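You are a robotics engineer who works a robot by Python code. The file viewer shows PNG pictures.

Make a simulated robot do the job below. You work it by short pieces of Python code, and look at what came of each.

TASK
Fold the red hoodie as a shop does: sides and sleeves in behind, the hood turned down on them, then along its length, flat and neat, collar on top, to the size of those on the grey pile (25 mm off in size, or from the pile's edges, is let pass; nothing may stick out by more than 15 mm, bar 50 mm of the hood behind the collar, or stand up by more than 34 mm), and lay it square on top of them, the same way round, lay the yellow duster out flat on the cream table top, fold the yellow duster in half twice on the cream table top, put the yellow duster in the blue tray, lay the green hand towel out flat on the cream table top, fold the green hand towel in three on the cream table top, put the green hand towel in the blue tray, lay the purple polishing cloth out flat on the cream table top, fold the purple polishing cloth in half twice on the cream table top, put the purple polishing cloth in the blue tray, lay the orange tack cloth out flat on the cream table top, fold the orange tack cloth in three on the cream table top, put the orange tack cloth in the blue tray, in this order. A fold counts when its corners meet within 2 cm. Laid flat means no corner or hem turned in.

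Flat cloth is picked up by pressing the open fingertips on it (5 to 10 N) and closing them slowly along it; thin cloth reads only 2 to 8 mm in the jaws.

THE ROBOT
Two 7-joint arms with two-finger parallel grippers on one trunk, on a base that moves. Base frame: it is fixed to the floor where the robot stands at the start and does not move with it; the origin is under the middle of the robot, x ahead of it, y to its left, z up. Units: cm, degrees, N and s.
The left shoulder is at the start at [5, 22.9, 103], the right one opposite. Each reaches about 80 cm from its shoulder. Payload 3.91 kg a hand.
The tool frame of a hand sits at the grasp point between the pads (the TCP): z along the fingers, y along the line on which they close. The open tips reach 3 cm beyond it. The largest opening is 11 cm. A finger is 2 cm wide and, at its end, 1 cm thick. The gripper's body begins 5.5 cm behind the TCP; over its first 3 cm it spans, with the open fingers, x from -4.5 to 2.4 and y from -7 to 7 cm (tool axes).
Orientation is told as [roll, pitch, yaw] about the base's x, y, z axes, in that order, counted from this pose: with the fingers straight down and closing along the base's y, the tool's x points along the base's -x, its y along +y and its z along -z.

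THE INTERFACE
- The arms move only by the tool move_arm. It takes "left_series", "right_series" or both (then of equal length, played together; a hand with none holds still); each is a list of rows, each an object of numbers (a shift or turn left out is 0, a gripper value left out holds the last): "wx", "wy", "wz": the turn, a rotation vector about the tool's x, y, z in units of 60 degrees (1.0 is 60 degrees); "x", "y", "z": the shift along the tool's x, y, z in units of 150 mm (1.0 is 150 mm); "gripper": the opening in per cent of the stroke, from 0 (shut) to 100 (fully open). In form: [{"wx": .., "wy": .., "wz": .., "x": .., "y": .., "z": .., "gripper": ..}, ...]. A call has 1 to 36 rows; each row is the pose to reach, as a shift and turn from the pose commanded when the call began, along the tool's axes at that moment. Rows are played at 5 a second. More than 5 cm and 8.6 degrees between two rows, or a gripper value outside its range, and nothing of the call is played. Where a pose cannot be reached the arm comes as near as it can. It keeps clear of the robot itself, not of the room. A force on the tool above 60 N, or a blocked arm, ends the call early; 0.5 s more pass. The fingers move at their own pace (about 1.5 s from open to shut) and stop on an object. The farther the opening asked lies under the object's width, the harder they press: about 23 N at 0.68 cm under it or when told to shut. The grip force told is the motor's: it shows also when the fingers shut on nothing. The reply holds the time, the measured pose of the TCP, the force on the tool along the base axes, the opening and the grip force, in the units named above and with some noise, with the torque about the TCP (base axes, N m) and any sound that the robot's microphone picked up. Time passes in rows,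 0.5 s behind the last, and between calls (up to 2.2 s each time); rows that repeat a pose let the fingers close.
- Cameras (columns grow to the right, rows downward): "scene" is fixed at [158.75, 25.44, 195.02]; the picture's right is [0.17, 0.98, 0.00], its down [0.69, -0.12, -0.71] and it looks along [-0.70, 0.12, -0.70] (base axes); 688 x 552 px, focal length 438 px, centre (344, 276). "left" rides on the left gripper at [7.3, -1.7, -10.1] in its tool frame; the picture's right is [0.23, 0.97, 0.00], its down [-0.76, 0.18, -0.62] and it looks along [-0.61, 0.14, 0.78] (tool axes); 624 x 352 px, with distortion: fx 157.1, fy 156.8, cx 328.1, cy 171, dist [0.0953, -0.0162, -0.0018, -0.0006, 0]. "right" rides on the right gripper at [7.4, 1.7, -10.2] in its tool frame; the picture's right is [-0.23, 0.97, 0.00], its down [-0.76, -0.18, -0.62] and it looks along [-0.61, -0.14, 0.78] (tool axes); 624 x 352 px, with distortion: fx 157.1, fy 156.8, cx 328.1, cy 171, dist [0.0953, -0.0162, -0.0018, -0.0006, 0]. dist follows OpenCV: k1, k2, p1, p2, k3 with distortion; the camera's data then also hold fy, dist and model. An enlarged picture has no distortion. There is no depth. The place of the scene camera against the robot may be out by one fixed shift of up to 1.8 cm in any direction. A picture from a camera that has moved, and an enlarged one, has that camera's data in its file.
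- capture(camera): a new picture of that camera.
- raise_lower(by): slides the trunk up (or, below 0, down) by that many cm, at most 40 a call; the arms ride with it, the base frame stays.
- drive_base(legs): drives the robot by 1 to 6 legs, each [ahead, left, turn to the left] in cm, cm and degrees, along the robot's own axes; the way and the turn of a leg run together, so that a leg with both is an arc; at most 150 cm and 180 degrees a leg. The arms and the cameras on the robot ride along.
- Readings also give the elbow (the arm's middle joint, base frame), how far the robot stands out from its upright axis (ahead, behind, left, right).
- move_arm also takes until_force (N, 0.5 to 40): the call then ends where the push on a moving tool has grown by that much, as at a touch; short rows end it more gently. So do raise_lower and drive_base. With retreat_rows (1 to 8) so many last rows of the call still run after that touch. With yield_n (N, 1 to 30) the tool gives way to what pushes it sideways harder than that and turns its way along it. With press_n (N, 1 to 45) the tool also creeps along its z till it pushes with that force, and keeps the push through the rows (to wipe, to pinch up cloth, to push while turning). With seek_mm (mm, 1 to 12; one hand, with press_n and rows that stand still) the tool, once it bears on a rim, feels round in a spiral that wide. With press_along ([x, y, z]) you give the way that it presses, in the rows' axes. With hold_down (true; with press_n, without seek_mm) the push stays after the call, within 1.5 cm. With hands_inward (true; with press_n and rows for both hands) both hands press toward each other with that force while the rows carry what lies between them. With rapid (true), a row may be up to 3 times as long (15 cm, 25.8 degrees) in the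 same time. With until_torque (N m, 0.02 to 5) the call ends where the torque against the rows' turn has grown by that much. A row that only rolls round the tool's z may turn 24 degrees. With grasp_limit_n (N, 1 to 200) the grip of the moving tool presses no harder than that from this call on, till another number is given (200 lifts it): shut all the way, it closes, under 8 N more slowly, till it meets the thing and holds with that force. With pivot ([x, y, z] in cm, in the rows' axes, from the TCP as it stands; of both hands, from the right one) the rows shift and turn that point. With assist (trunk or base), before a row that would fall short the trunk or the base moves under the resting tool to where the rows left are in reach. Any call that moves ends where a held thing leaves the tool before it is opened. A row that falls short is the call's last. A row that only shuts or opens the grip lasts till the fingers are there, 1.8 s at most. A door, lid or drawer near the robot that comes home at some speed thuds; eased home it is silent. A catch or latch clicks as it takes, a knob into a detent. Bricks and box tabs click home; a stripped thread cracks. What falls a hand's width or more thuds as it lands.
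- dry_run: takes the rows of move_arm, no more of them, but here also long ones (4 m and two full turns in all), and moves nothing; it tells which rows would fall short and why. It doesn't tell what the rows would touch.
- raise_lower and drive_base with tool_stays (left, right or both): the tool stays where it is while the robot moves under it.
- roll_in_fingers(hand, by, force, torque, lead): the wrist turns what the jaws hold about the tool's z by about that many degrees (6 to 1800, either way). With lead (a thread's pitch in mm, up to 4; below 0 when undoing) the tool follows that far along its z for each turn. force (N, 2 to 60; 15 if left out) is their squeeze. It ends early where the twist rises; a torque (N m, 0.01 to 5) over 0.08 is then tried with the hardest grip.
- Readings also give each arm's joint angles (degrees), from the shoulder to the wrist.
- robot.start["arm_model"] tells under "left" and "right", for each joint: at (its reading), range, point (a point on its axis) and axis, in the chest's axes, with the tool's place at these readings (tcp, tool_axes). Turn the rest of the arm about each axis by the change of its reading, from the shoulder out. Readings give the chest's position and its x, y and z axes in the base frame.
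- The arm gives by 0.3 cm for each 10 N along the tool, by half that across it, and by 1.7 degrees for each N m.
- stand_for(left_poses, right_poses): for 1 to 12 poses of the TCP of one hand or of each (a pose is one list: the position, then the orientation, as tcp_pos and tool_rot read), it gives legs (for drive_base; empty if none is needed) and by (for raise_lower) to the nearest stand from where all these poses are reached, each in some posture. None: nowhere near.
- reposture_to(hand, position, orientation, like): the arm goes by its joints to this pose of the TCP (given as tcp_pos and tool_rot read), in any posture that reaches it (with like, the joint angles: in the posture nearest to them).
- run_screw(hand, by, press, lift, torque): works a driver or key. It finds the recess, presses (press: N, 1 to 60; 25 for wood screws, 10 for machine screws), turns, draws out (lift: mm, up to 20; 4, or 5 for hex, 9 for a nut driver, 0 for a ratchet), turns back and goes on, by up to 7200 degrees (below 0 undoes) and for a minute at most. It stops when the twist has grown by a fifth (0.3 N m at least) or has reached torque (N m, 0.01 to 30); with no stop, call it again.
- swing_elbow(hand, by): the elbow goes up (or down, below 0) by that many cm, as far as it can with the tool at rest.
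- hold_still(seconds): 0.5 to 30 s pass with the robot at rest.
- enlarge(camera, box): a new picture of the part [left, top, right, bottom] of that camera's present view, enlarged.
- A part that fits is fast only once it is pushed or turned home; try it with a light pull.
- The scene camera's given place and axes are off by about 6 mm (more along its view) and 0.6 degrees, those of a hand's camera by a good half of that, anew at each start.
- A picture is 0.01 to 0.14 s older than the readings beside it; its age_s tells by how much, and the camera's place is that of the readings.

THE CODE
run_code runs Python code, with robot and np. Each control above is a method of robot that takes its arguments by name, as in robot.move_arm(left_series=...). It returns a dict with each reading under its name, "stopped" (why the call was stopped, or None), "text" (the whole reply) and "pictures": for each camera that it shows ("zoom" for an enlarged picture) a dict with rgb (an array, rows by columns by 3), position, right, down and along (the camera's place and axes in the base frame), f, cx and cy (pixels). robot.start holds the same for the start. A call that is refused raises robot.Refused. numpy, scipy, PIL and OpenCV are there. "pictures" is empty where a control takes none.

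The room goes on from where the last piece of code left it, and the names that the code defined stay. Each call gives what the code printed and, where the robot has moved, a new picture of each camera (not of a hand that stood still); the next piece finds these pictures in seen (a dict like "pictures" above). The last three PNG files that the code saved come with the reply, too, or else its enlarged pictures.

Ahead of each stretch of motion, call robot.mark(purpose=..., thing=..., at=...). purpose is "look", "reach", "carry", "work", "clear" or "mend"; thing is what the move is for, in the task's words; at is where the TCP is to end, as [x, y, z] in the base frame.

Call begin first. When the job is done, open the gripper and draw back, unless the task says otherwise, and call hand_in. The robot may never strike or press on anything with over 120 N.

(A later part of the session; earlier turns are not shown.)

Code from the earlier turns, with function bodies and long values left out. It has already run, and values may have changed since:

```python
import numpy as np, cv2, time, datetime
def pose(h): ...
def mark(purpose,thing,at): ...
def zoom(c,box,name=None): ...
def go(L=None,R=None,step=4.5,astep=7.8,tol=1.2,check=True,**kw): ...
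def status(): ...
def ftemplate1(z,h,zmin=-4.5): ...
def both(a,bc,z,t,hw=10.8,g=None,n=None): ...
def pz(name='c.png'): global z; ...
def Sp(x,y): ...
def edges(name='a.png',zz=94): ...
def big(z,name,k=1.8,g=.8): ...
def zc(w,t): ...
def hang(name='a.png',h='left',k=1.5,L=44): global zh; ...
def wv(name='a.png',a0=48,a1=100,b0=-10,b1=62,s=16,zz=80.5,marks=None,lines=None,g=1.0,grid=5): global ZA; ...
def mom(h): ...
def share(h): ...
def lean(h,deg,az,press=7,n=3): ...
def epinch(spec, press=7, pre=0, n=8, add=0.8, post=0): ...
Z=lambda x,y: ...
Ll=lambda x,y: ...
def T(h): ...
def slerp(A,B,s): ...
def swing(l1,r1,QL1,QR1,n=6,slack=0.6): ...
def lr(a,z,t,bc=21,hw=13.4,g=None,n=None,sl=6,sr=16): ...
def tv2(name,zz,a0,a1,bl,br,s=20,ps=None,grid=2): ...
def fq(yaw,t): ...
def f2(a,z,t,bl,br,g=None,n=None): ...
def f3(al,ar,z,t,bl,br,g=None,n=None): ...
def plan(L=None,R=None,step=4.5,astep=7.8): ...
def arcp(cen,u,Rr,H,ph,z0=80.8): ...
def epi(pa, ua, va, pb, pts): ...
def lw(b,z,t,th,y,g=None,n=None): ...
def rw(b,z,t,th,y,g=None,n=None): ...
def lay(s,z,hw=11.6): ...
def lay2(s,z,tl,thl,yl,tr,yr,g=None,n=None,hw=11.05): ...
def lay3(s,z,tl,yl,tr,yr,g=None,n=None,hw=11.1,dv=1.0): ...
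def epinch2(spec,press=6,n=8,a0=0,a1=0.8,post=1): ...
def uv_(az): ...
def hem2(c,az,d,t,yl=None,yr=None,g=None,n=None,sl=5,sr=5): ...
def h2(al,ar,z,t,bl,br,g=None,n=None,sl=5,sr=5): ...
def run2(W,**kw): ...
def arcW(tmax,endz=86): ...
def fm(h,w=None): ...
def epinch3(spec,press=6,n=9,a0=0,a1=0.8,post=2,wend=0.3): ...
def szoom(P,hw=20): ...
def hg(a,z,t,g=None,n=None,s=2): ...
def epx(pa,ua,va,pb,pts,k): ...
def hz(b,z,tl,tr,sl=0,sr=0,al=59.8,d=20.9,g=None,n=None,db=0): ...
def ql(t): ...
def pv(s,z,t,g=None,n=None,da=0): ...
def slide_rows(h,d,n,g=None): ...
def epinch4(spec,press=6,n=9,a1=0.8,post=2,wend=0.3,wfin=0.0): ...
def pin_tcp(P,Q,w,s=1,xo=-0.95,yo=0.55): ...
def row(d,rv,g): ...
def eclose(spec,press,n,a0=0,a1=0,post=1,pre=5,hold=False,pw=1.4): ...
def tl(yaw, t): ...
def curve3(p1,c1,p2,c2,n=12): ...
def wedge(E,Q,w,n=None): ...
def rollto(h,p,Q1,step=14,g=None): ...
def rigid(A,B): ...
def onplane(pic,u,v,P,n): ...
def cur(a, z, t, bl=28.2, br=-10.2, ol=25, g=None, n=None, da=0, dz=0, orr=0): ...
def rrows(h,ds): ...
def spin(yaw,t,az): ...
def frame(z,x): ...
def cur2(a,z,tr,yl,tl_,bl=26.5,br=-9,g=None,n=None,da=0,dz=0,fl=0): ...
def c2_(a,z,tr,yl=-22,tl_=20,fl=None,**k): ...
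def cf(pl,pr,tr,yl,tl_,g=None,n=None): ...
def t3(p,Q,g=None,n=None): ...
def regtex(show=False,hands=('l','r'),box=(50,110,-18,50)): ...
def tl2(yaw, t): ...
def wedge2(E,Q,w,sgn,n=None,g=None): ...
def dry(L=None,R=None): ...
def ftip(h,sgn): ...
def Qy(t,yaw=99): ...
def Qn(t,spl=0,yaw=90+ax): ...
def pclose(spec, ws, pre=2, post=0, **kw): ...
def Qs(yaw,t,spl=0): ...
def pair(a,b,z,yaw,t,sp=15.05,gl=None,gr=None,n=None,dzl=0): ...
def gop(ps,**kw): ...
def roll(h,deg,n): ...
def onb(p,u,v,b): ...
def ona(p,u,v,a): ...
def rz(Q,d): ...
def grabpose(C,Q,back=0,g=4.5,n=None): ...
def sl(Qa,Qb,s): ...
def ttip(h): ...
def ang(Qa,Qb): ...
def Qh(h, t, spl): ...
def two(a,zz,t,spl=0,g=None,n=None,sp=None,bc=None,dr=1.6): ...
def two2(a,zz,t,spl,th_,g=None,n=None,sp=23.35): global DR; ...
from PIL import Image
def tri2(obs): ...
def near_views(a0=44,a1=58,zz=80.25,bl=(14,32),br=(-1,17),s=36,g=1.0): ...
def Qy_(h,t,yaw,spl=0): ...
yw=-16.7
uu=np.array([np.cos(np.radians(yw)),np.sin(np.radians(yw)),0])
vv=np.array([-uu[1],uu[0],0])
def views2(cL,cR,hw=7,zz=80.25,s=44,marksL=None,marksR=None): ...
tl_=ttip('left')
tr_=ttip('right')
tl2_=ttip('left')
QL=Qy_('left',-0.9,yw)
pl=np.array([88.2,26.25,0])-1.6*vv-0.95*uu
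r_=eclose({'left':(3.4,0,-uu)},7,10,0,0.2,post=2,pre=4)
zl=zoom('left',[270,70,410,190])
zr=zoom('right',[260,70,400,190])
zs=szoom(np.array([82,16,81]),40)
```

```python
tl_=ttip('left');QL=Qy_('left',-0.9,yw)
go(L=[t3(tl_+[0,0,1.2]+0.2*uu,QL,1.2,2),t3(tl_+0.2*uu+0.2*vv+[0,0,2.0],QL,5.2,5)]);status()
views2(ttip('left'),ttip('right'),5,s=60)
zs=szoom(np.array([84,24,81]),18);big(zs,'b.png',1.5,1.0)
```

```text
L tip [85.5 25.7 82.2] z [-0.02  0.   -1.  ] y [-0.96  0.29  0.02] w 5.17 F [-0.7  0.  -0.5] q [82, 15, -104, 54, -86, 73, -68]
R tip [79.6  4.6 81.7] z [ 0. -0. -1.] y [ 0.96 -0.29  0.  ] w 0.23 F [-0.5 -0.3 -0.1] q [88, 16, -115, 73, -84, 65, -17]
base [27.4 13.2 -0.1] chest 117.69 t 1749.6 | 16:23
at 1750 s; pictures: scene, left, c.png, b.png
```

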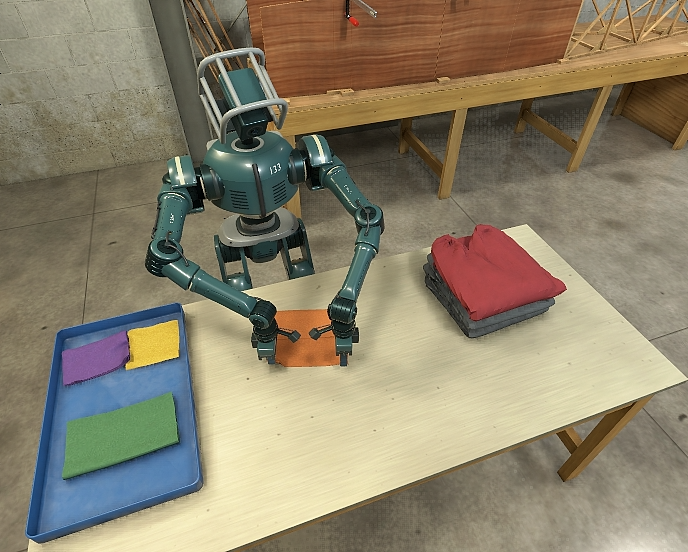

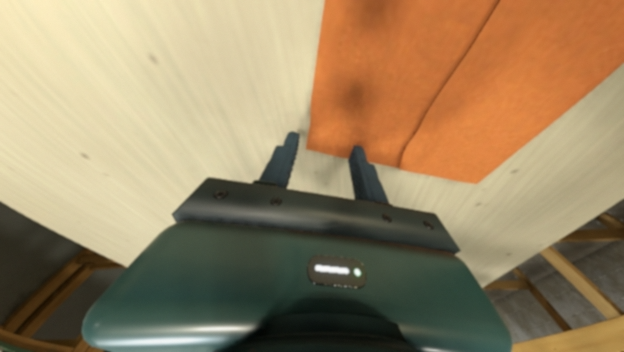

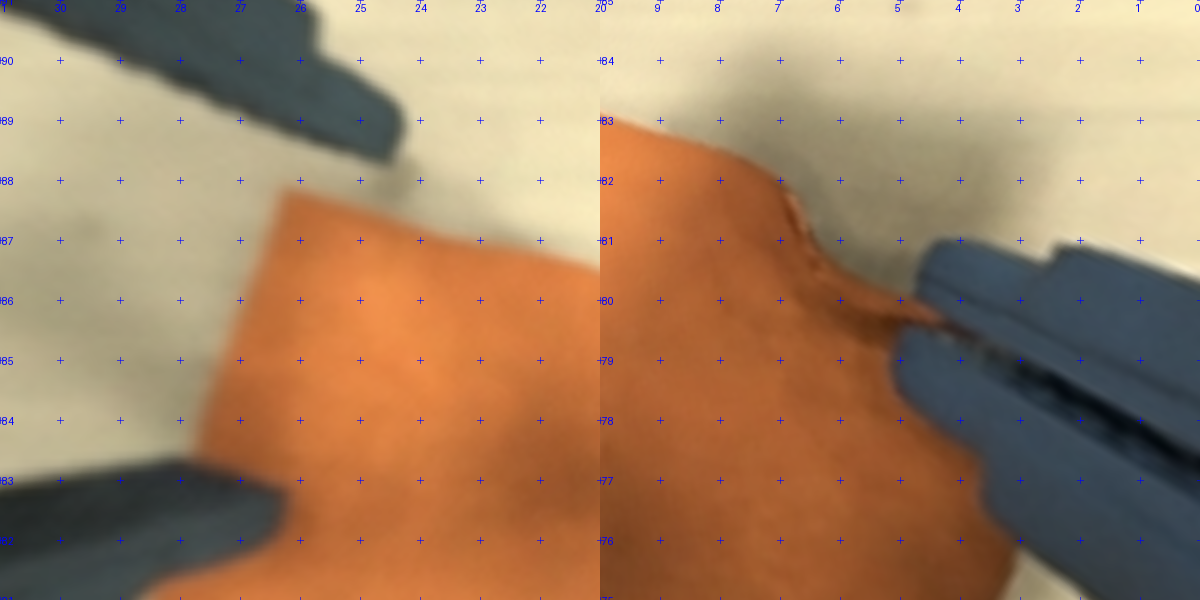

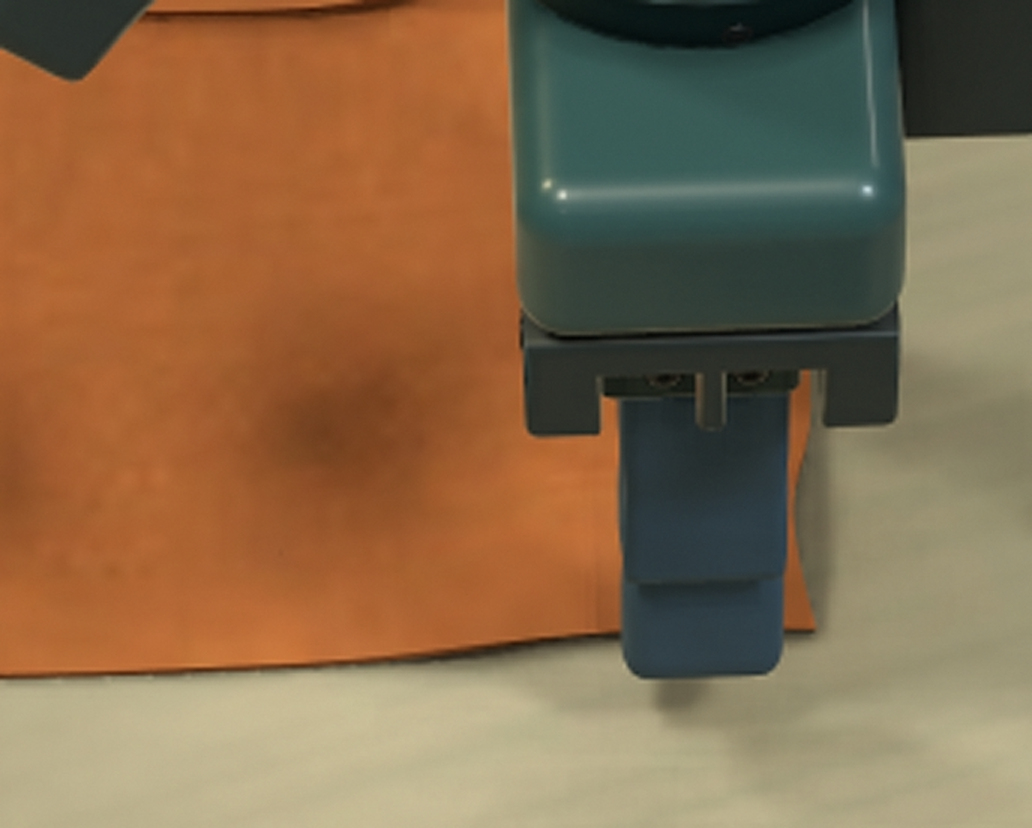

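```python
pl=np.array([88.05,26.25,0])-1.45*vv-1.45*uu;QL=Qy_('left',-1.0,yw)
go(L=[t3(pl+[0,0,80.35],QL,None,3)]);print(pl,ttip('left'))
r_=eclose({'left':(5.2,0,-uu)},7,14,0,0.6,post=2,pre=3)
print(r_['stopped']);status();print(ttip('left'),ttip('right'))
zl=zoom('left',[270,70,410,190]);zr=zoom('right',[260,70,400,190]);zs=szoom(np.array([82,16,81]),40)
Image.fromarray(np.hstack([zl['rgb'],zr['rgb']])).save('a.png');big(zs,'c.png',1.8,1.0)
```

```text
[86.24448463 25.27783014  0.        ] [86.21537561 25.17024722 80.22066252]
None
L tip [84.  25.7 80.7] z [-0.02  0.01 -1.  ] y [-0.96  0.29  0.02] w 0.26 F [ 0.8 -1.8  7. ] q [80, 16, -105, 57, -88, 72, -65]
R tip [79.5  4.6 81.7] z [ 0. -0. -1.] y [ 0.96 -0.29  0.  ] w 0.23 F [-0.8 -0.8 -0.6] q [88, 16, -115, 73, -84, 65, -17]
base [27.4 13.2 -0.2] chest 117.69 t 1754.6 | 16:24
[83.95537856 25.72657248 80.17069906] [79.54534043  4.60749527 81.23003655]
at 1755 s; pictures: scene, left, a.png, c.png
```

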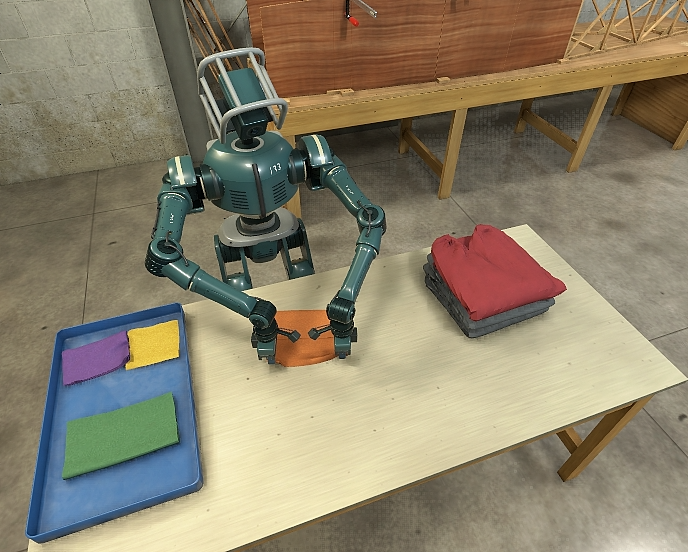

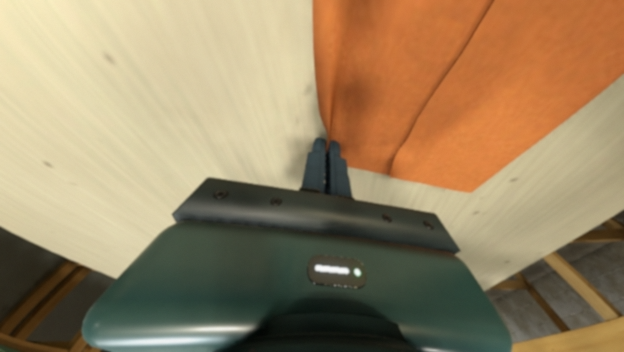

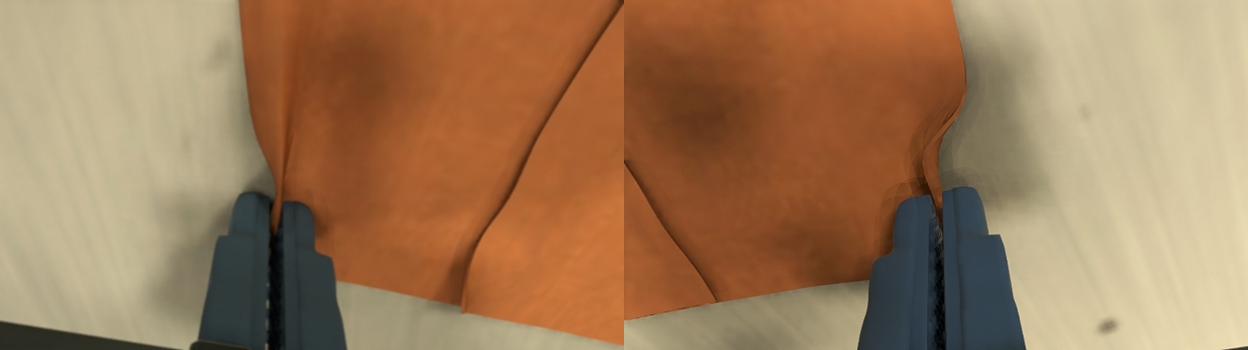

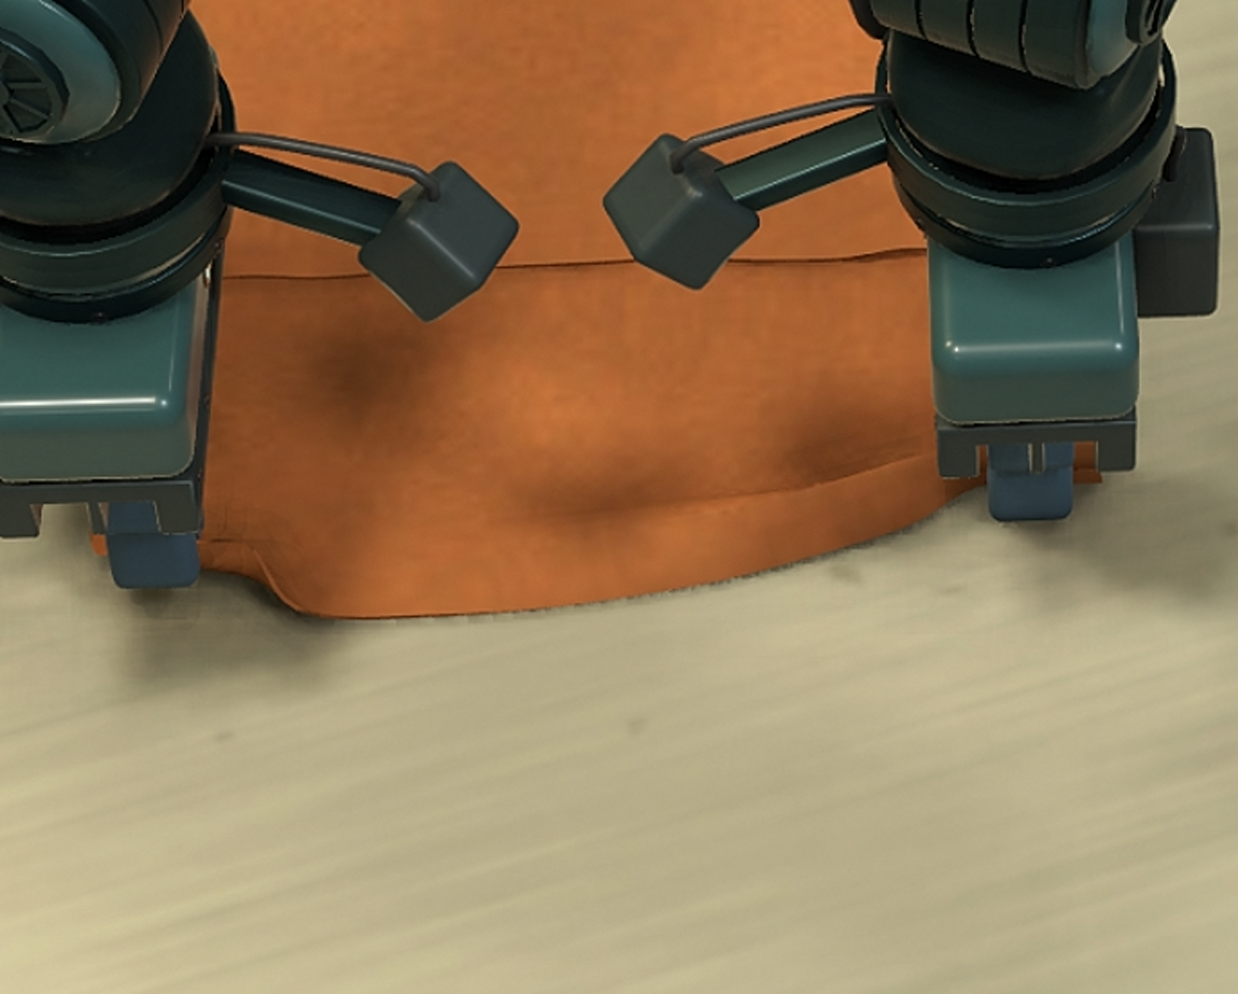

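```python
near_views(54,90,80.3,(18,38),(-2,18),s=26)
wv('a.png',52,92,-2,38,s=24,zz=80.3,grid=2)
```

```text
at 1755 s; pictures: c.png, a.png
```

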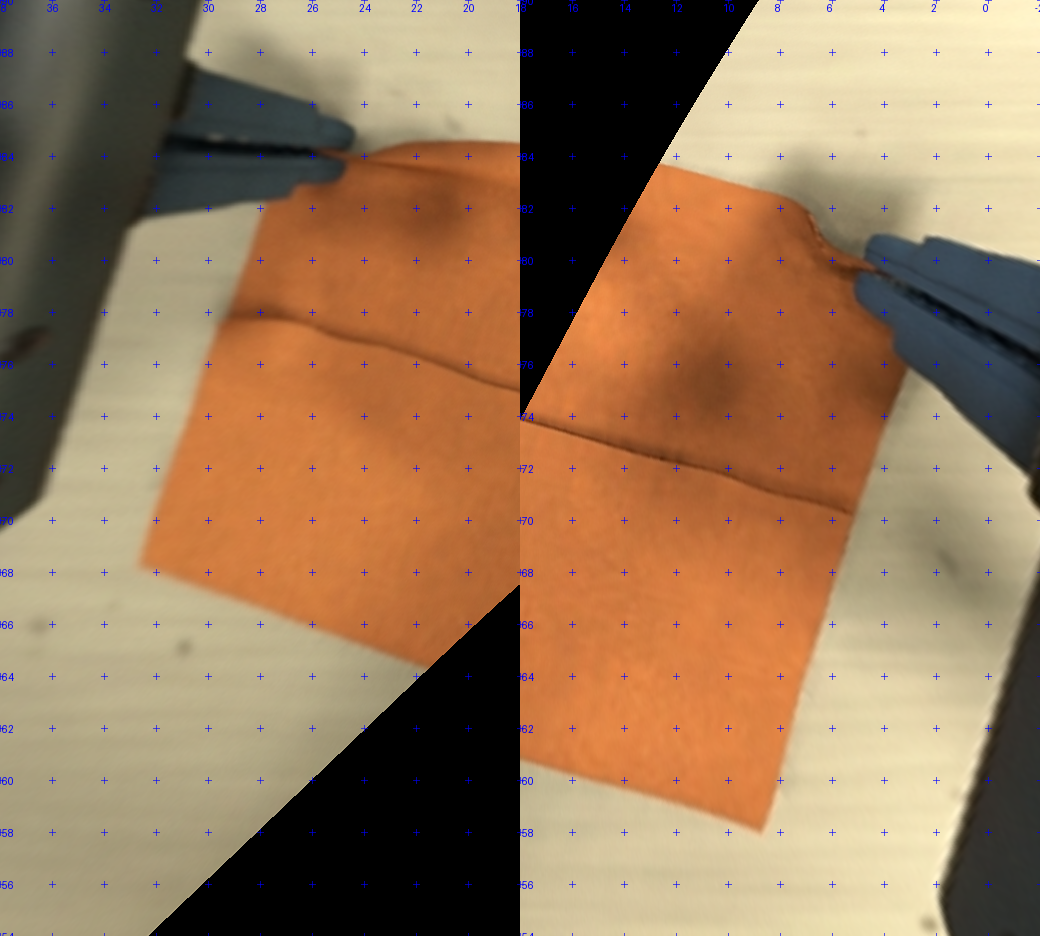

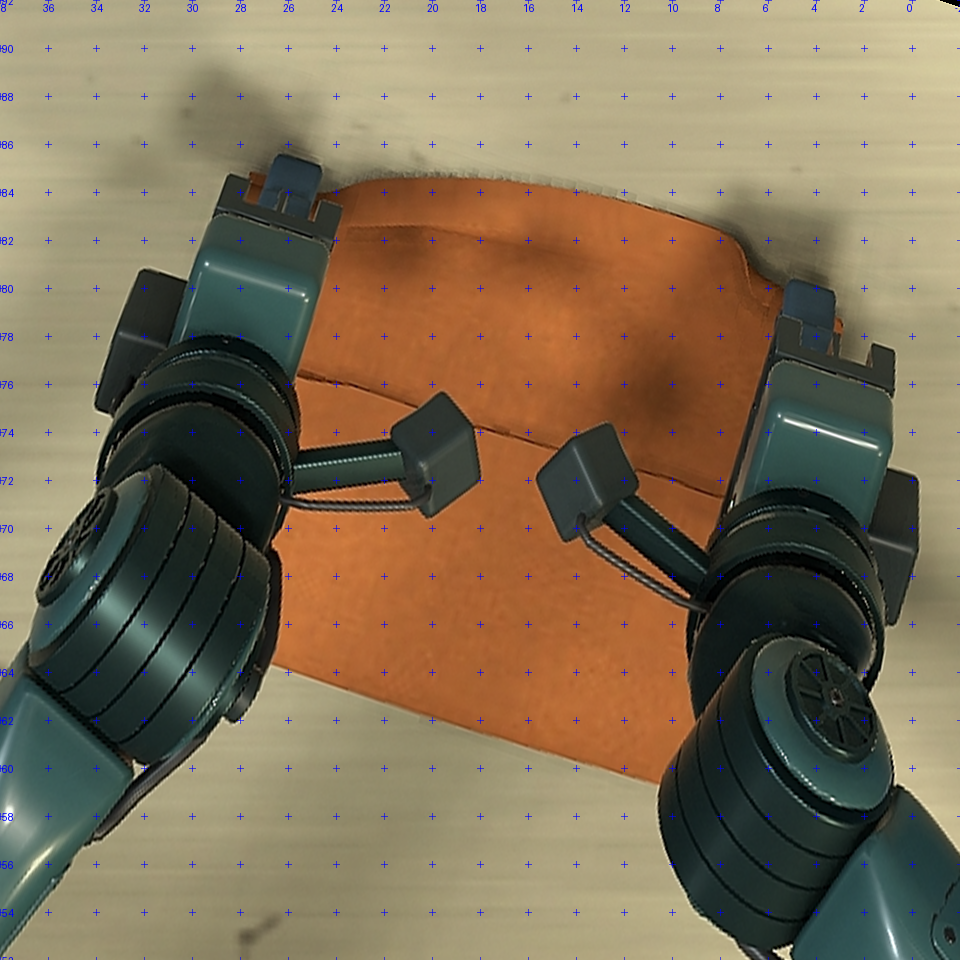

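```python
yw=-17.1;uu=np.array([np.cos(np.radians(yw)),np.sin(np.radians(yw)),0]);vv=np.array([-uu[1],uu[0],0])
O=np.array([62.7,21.0,80.15])
def cp(y,v,z): return O+y*uu+v*vv+[0,0,z]
mark('work','orange tack cloth: fold the far third over',[65.8,20,84.5])
Lp=[(17.3,10.85,3.2,3,3),(14,11,6.3,9,3),(10.3,11.05,7.5,16,3),(6.8,11.05,6.2,23,3)]
Rp=[(19,-10.85,4.4),(15,-11,8),(10.3,-11.1,9.4),(5.8,-11.1,7.6)]
L_=[t3(cp(y,v,z_),Qy_('left',t,yw),None,n) for y,v,z_,t,n in Lp]
R_=[t3(cp(y,v,z_),Qy_('right',q[3],yw),None,q[4]) for (y,v,z_),q in zip(Rp,Lp)]
print(dry(L_,R_));go(L=L_,R=R_);status()
wv('a.png',52,88,-2,38,s=24,zz=80.3,grid=2)
zs=szoom(np.array([70,19,84]),44);big(zs,'b.png',1.8,1.1)
near_views(54,82,80.3,(18,38),(-2,18),s=26)
```

```text
every row is in reach
L tip [72.2 29.6 86.5] z [ 0.37 -0.12 -0.92] y [-0.88  0.26 -0.39] w 0.26 F [-0.1 -0.5  0. ] q [89, 50, -111, 120, -123, 60, -26]
R tip [64.8  8.5 88.3] z [ 0.37 -0.11 -0.92] y [ 0.88 -0.27  0.39] w 0.23 F [ 0.3 -0.7  0.5] q [104, 12, -121, 122, -112, 74, 42]
base [27.4 13.2 -0.1] chest 117.1 t 1757.5 | 16:25
at 1758 s; pictures: scene, right, left, a.png, b.png, c.png
```

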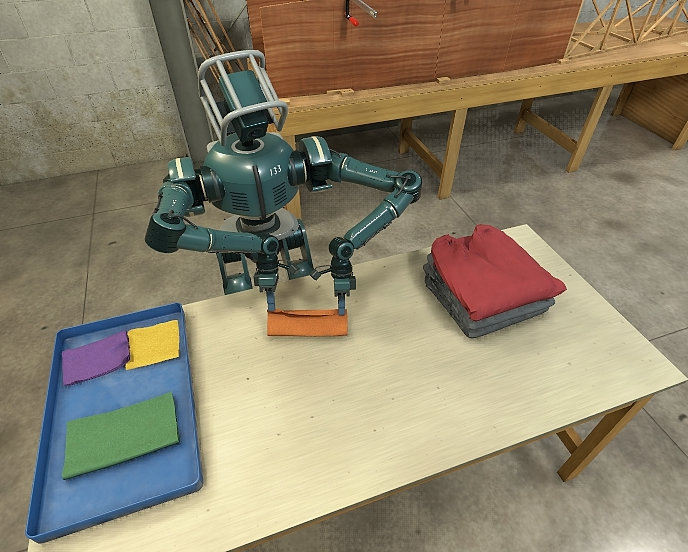

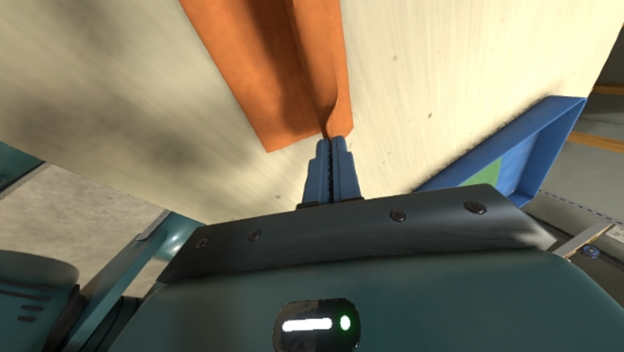

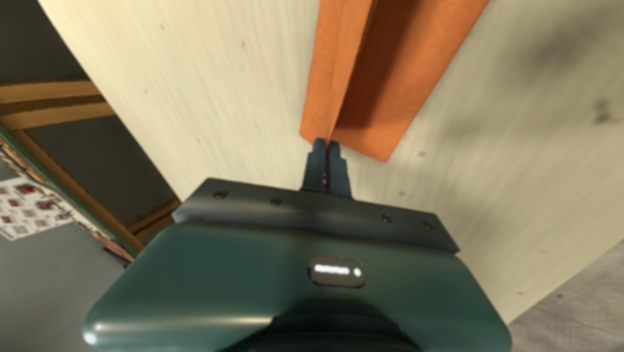

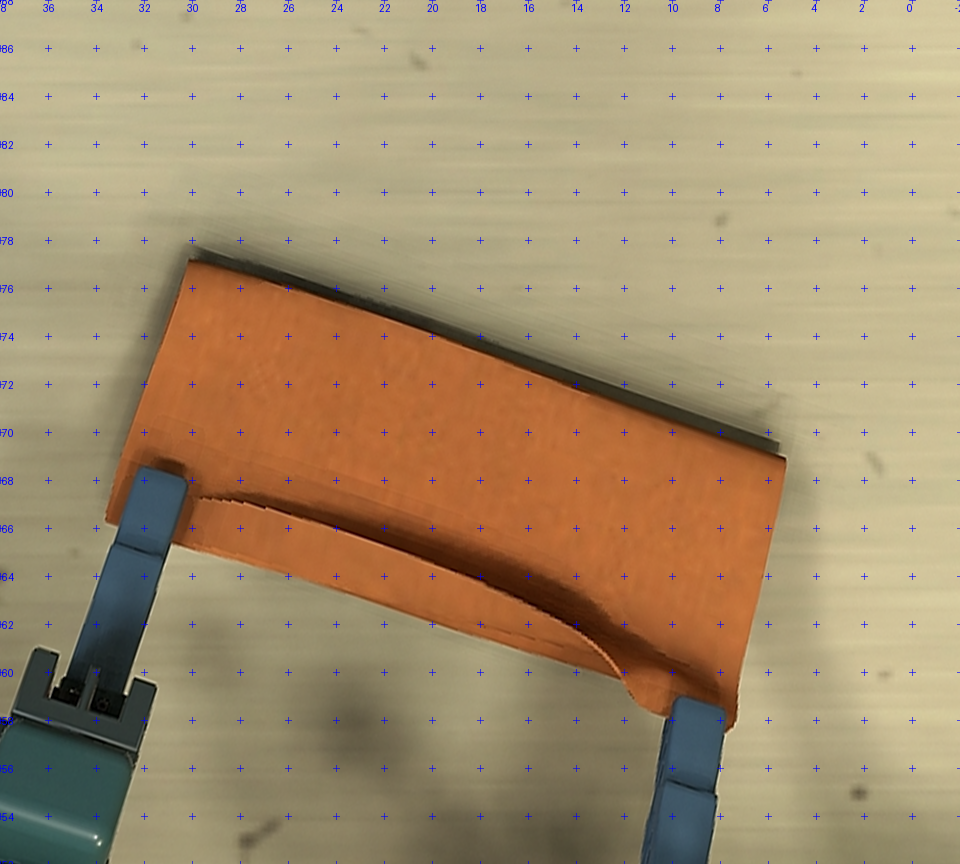

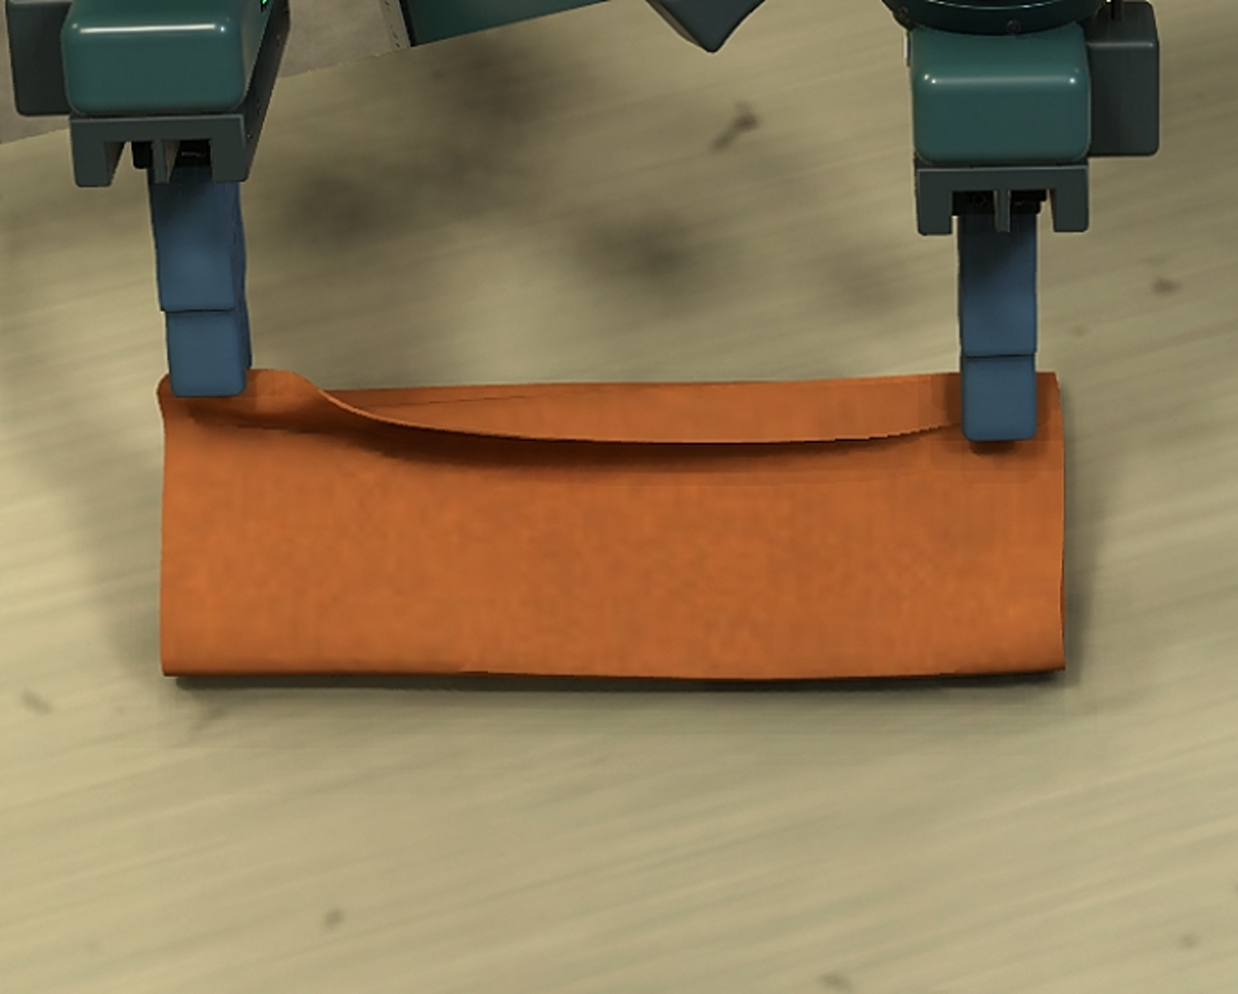

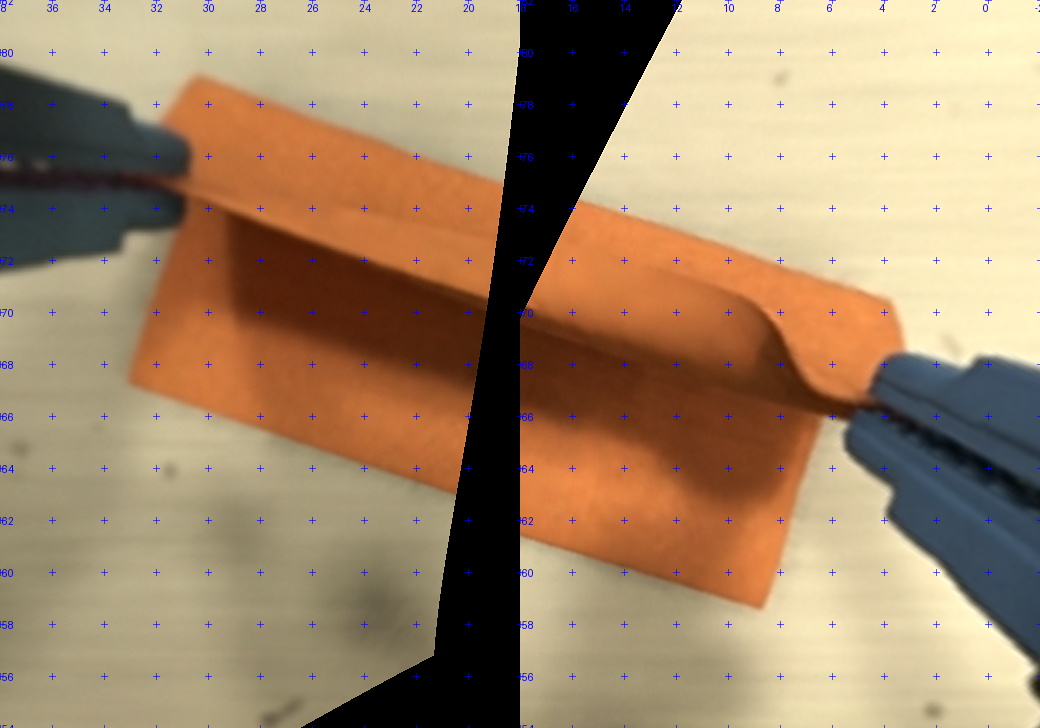

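```python
Lp=[(4.7,11.1,3.8,27,3),(4.1,11.1,1.6,28,3)]
Rp=[(3.1,-11.1,4.4),(2.3,-11.1,1.6)]
L_=[t3(cp(y,v,z_),Qy_('left',t,yw),None,n) for y,v,z_,t,n in Lp]
R_=[t3(cp(y,v,z_),Qy_('right',q[3],yw),None,q[4]) for (y,v,z_),q in zip(Rp,Lp)]
print(dry(L_,R_));go(L=L_,R=R_);status()
wv('a.png',52,84,0,38,s=26,zz=80.3,grid=2)
zs=szoom(np.array([68,19,82]),42);big(zs,'b.png',1.8,1.1)
near_views(54,82,80.3,(18,38),(-2,18),s=26)
```

```text
every row is in reach
L tip [69.7 30.5 82. ] z [ 0.45 -0.13 -0.88] y [-0.84  0.26 -0.47] w 0.26 F [ 0.5 -1.1  0.5] q [80, 53, -114, 124, -143, 56, -17]
R tip [61.4  9.8 82.3] z [ 0.45 -0.14 -0.88] y [ 0.84 -0.26  0.47] w 0.23 F [0.4 0.9 0.5] q [94, 1, -128, 120, -124, 78, 58]
base [27.4 13.2 -0.1] chest 117.56 t 1759.3 | 16:26
at 1759 s; pictures: scene, right, left, a.png, b.png, c.png
```

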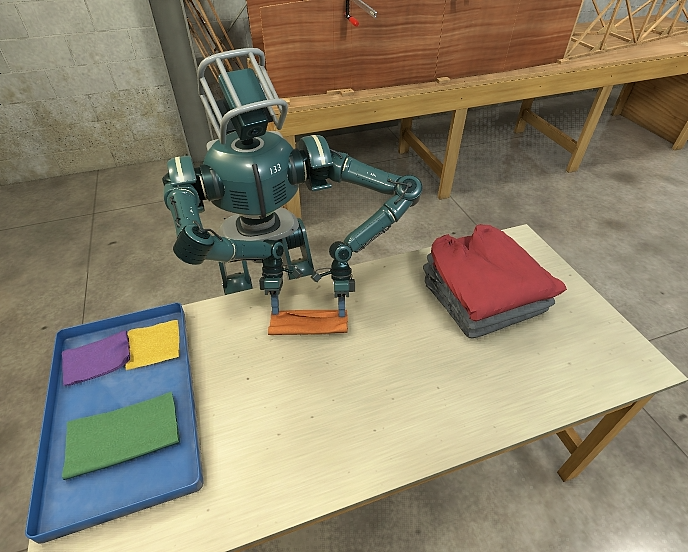

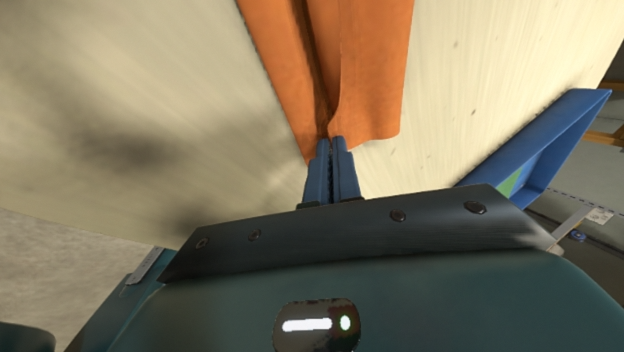

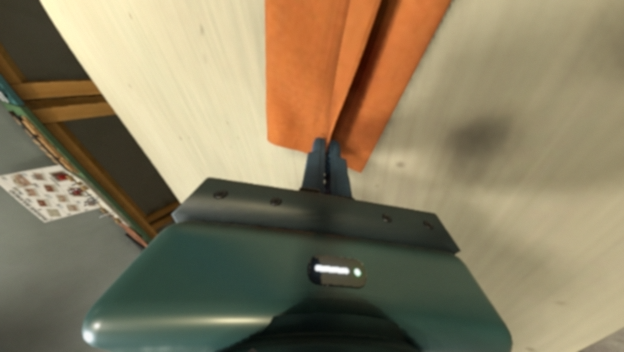

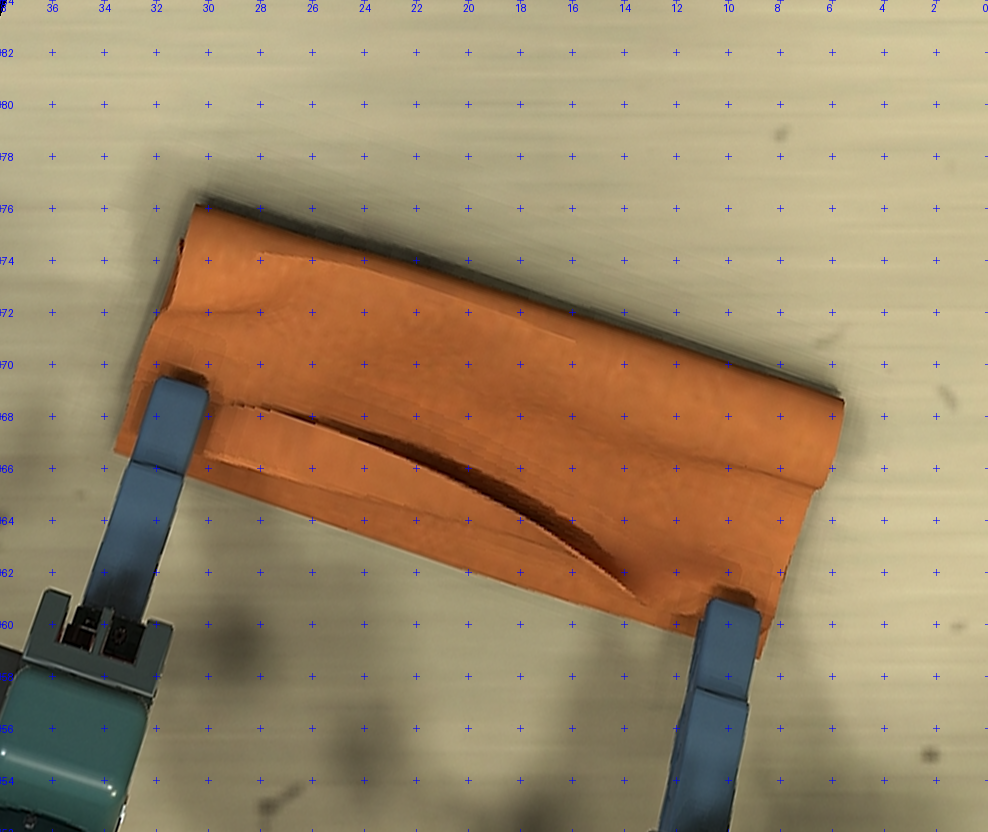

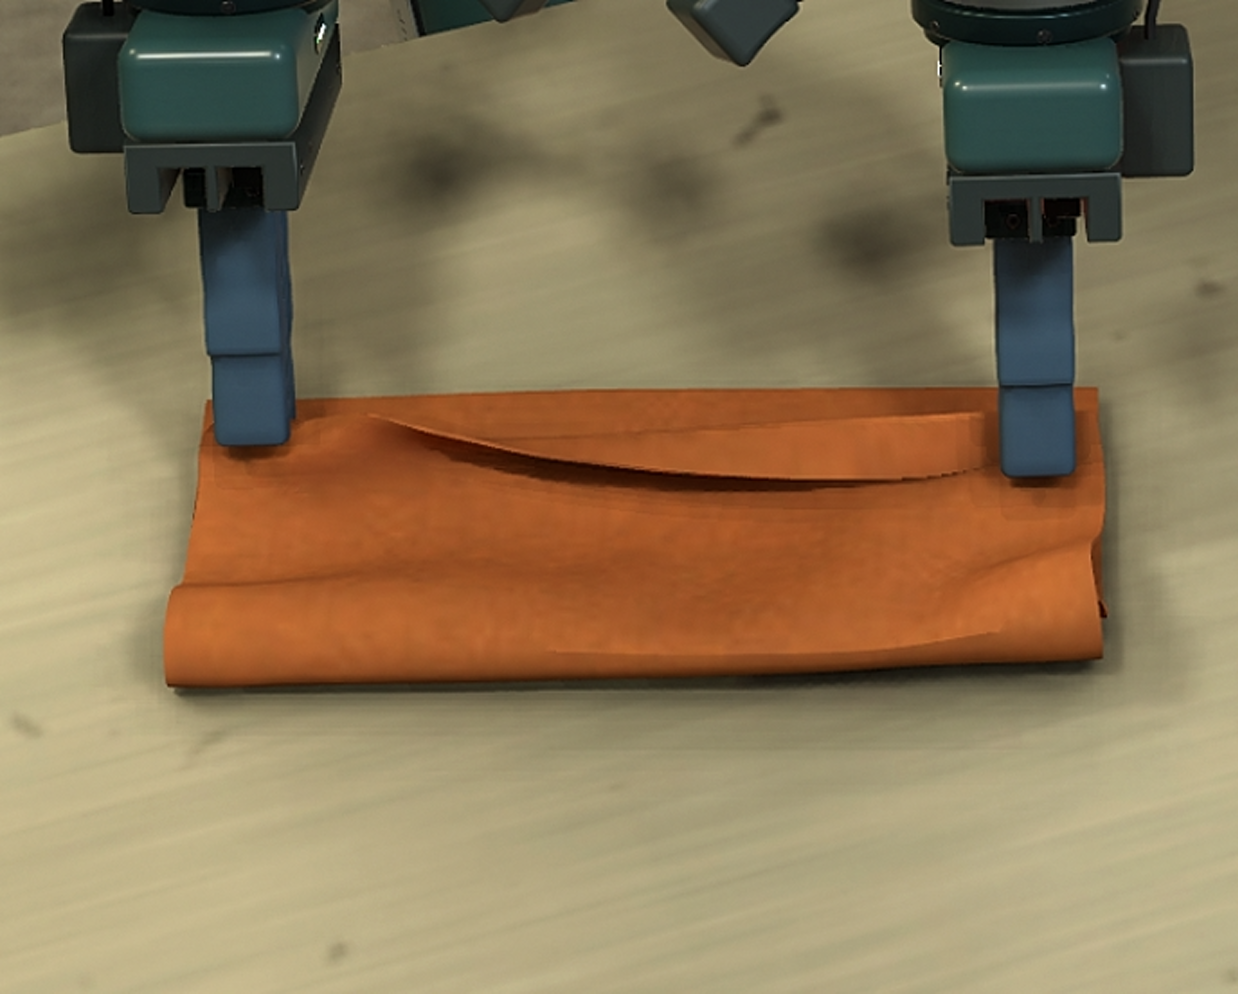

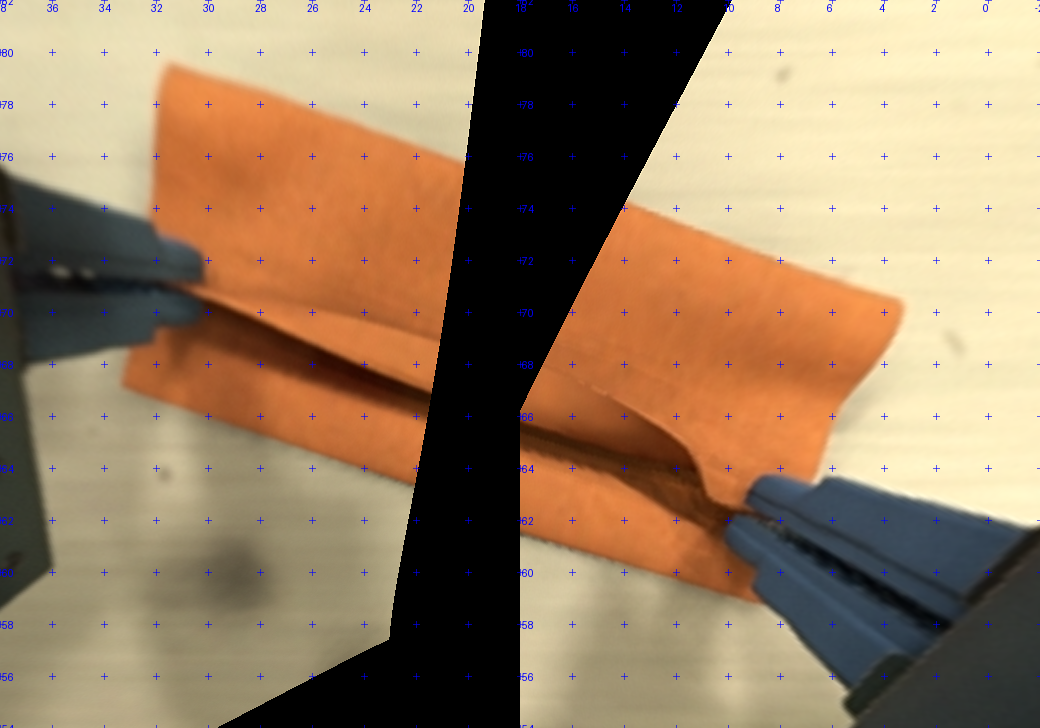

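```python
mark('clear','orange tack cloth',[63,20,86])
EL=ftip('left',1);ER=ftip('right',-1);QL=pose('left')[1];QR=pose('right')[1]
print(EL,ER)
QL2=Qy_('left',12,yw);QR2=Qy_('right',12,yw)
L_=[wedge2(EL-0.4*uu,QL,2.0,-1,3),wedge2(EL-3.2*uu+[0,0,0.1],Qy_('left',18,yw),6.0,-1,4)]
R_=[wedge2(ER-0.4*uu,QR,2.0,1,3),wedge2(ER-3.0*uu+[0,0,0.1],Qy_('right',18,yw),6.0,1,4)]
go(L=L_,R=R_);status()
wv('a.png',52,84,0,38,s=26,zz=80.3,grid=2)
zs=szoom(np.array([68,19,82]),42);big(zs,'b.png',1.8,1.1)
near_views(54,82,80.3,(18,38),(-2,18),s=26)
```

```text
[69.77023643 30.52575506 81.50683204] [61.4466273   9.8237947  81.74681956]
L tip [69.4 30.6 83.1] z [ 0.3  -0.09 -0.95] y [-0.91  0.28 -0.31] w 6.0 F [-0.3  0.3  0.5] q [84, 50, -113, 120, -125, 60, -26]
R tip [61.4 10.  83.2] z [ 0.3  -0.09 -0.95] y [ 0.91 -0.28  0.31] w 5.99 F [0.2 0.2 0.2] q [96, 7, -124, 120, -117, 71, 48]
base [27.4 13.2 -0.1] chest 117.56 t 1761.8 | 16:26
at 1762 s; pictures: scene, right, left, a.png, b.png, c.png
```

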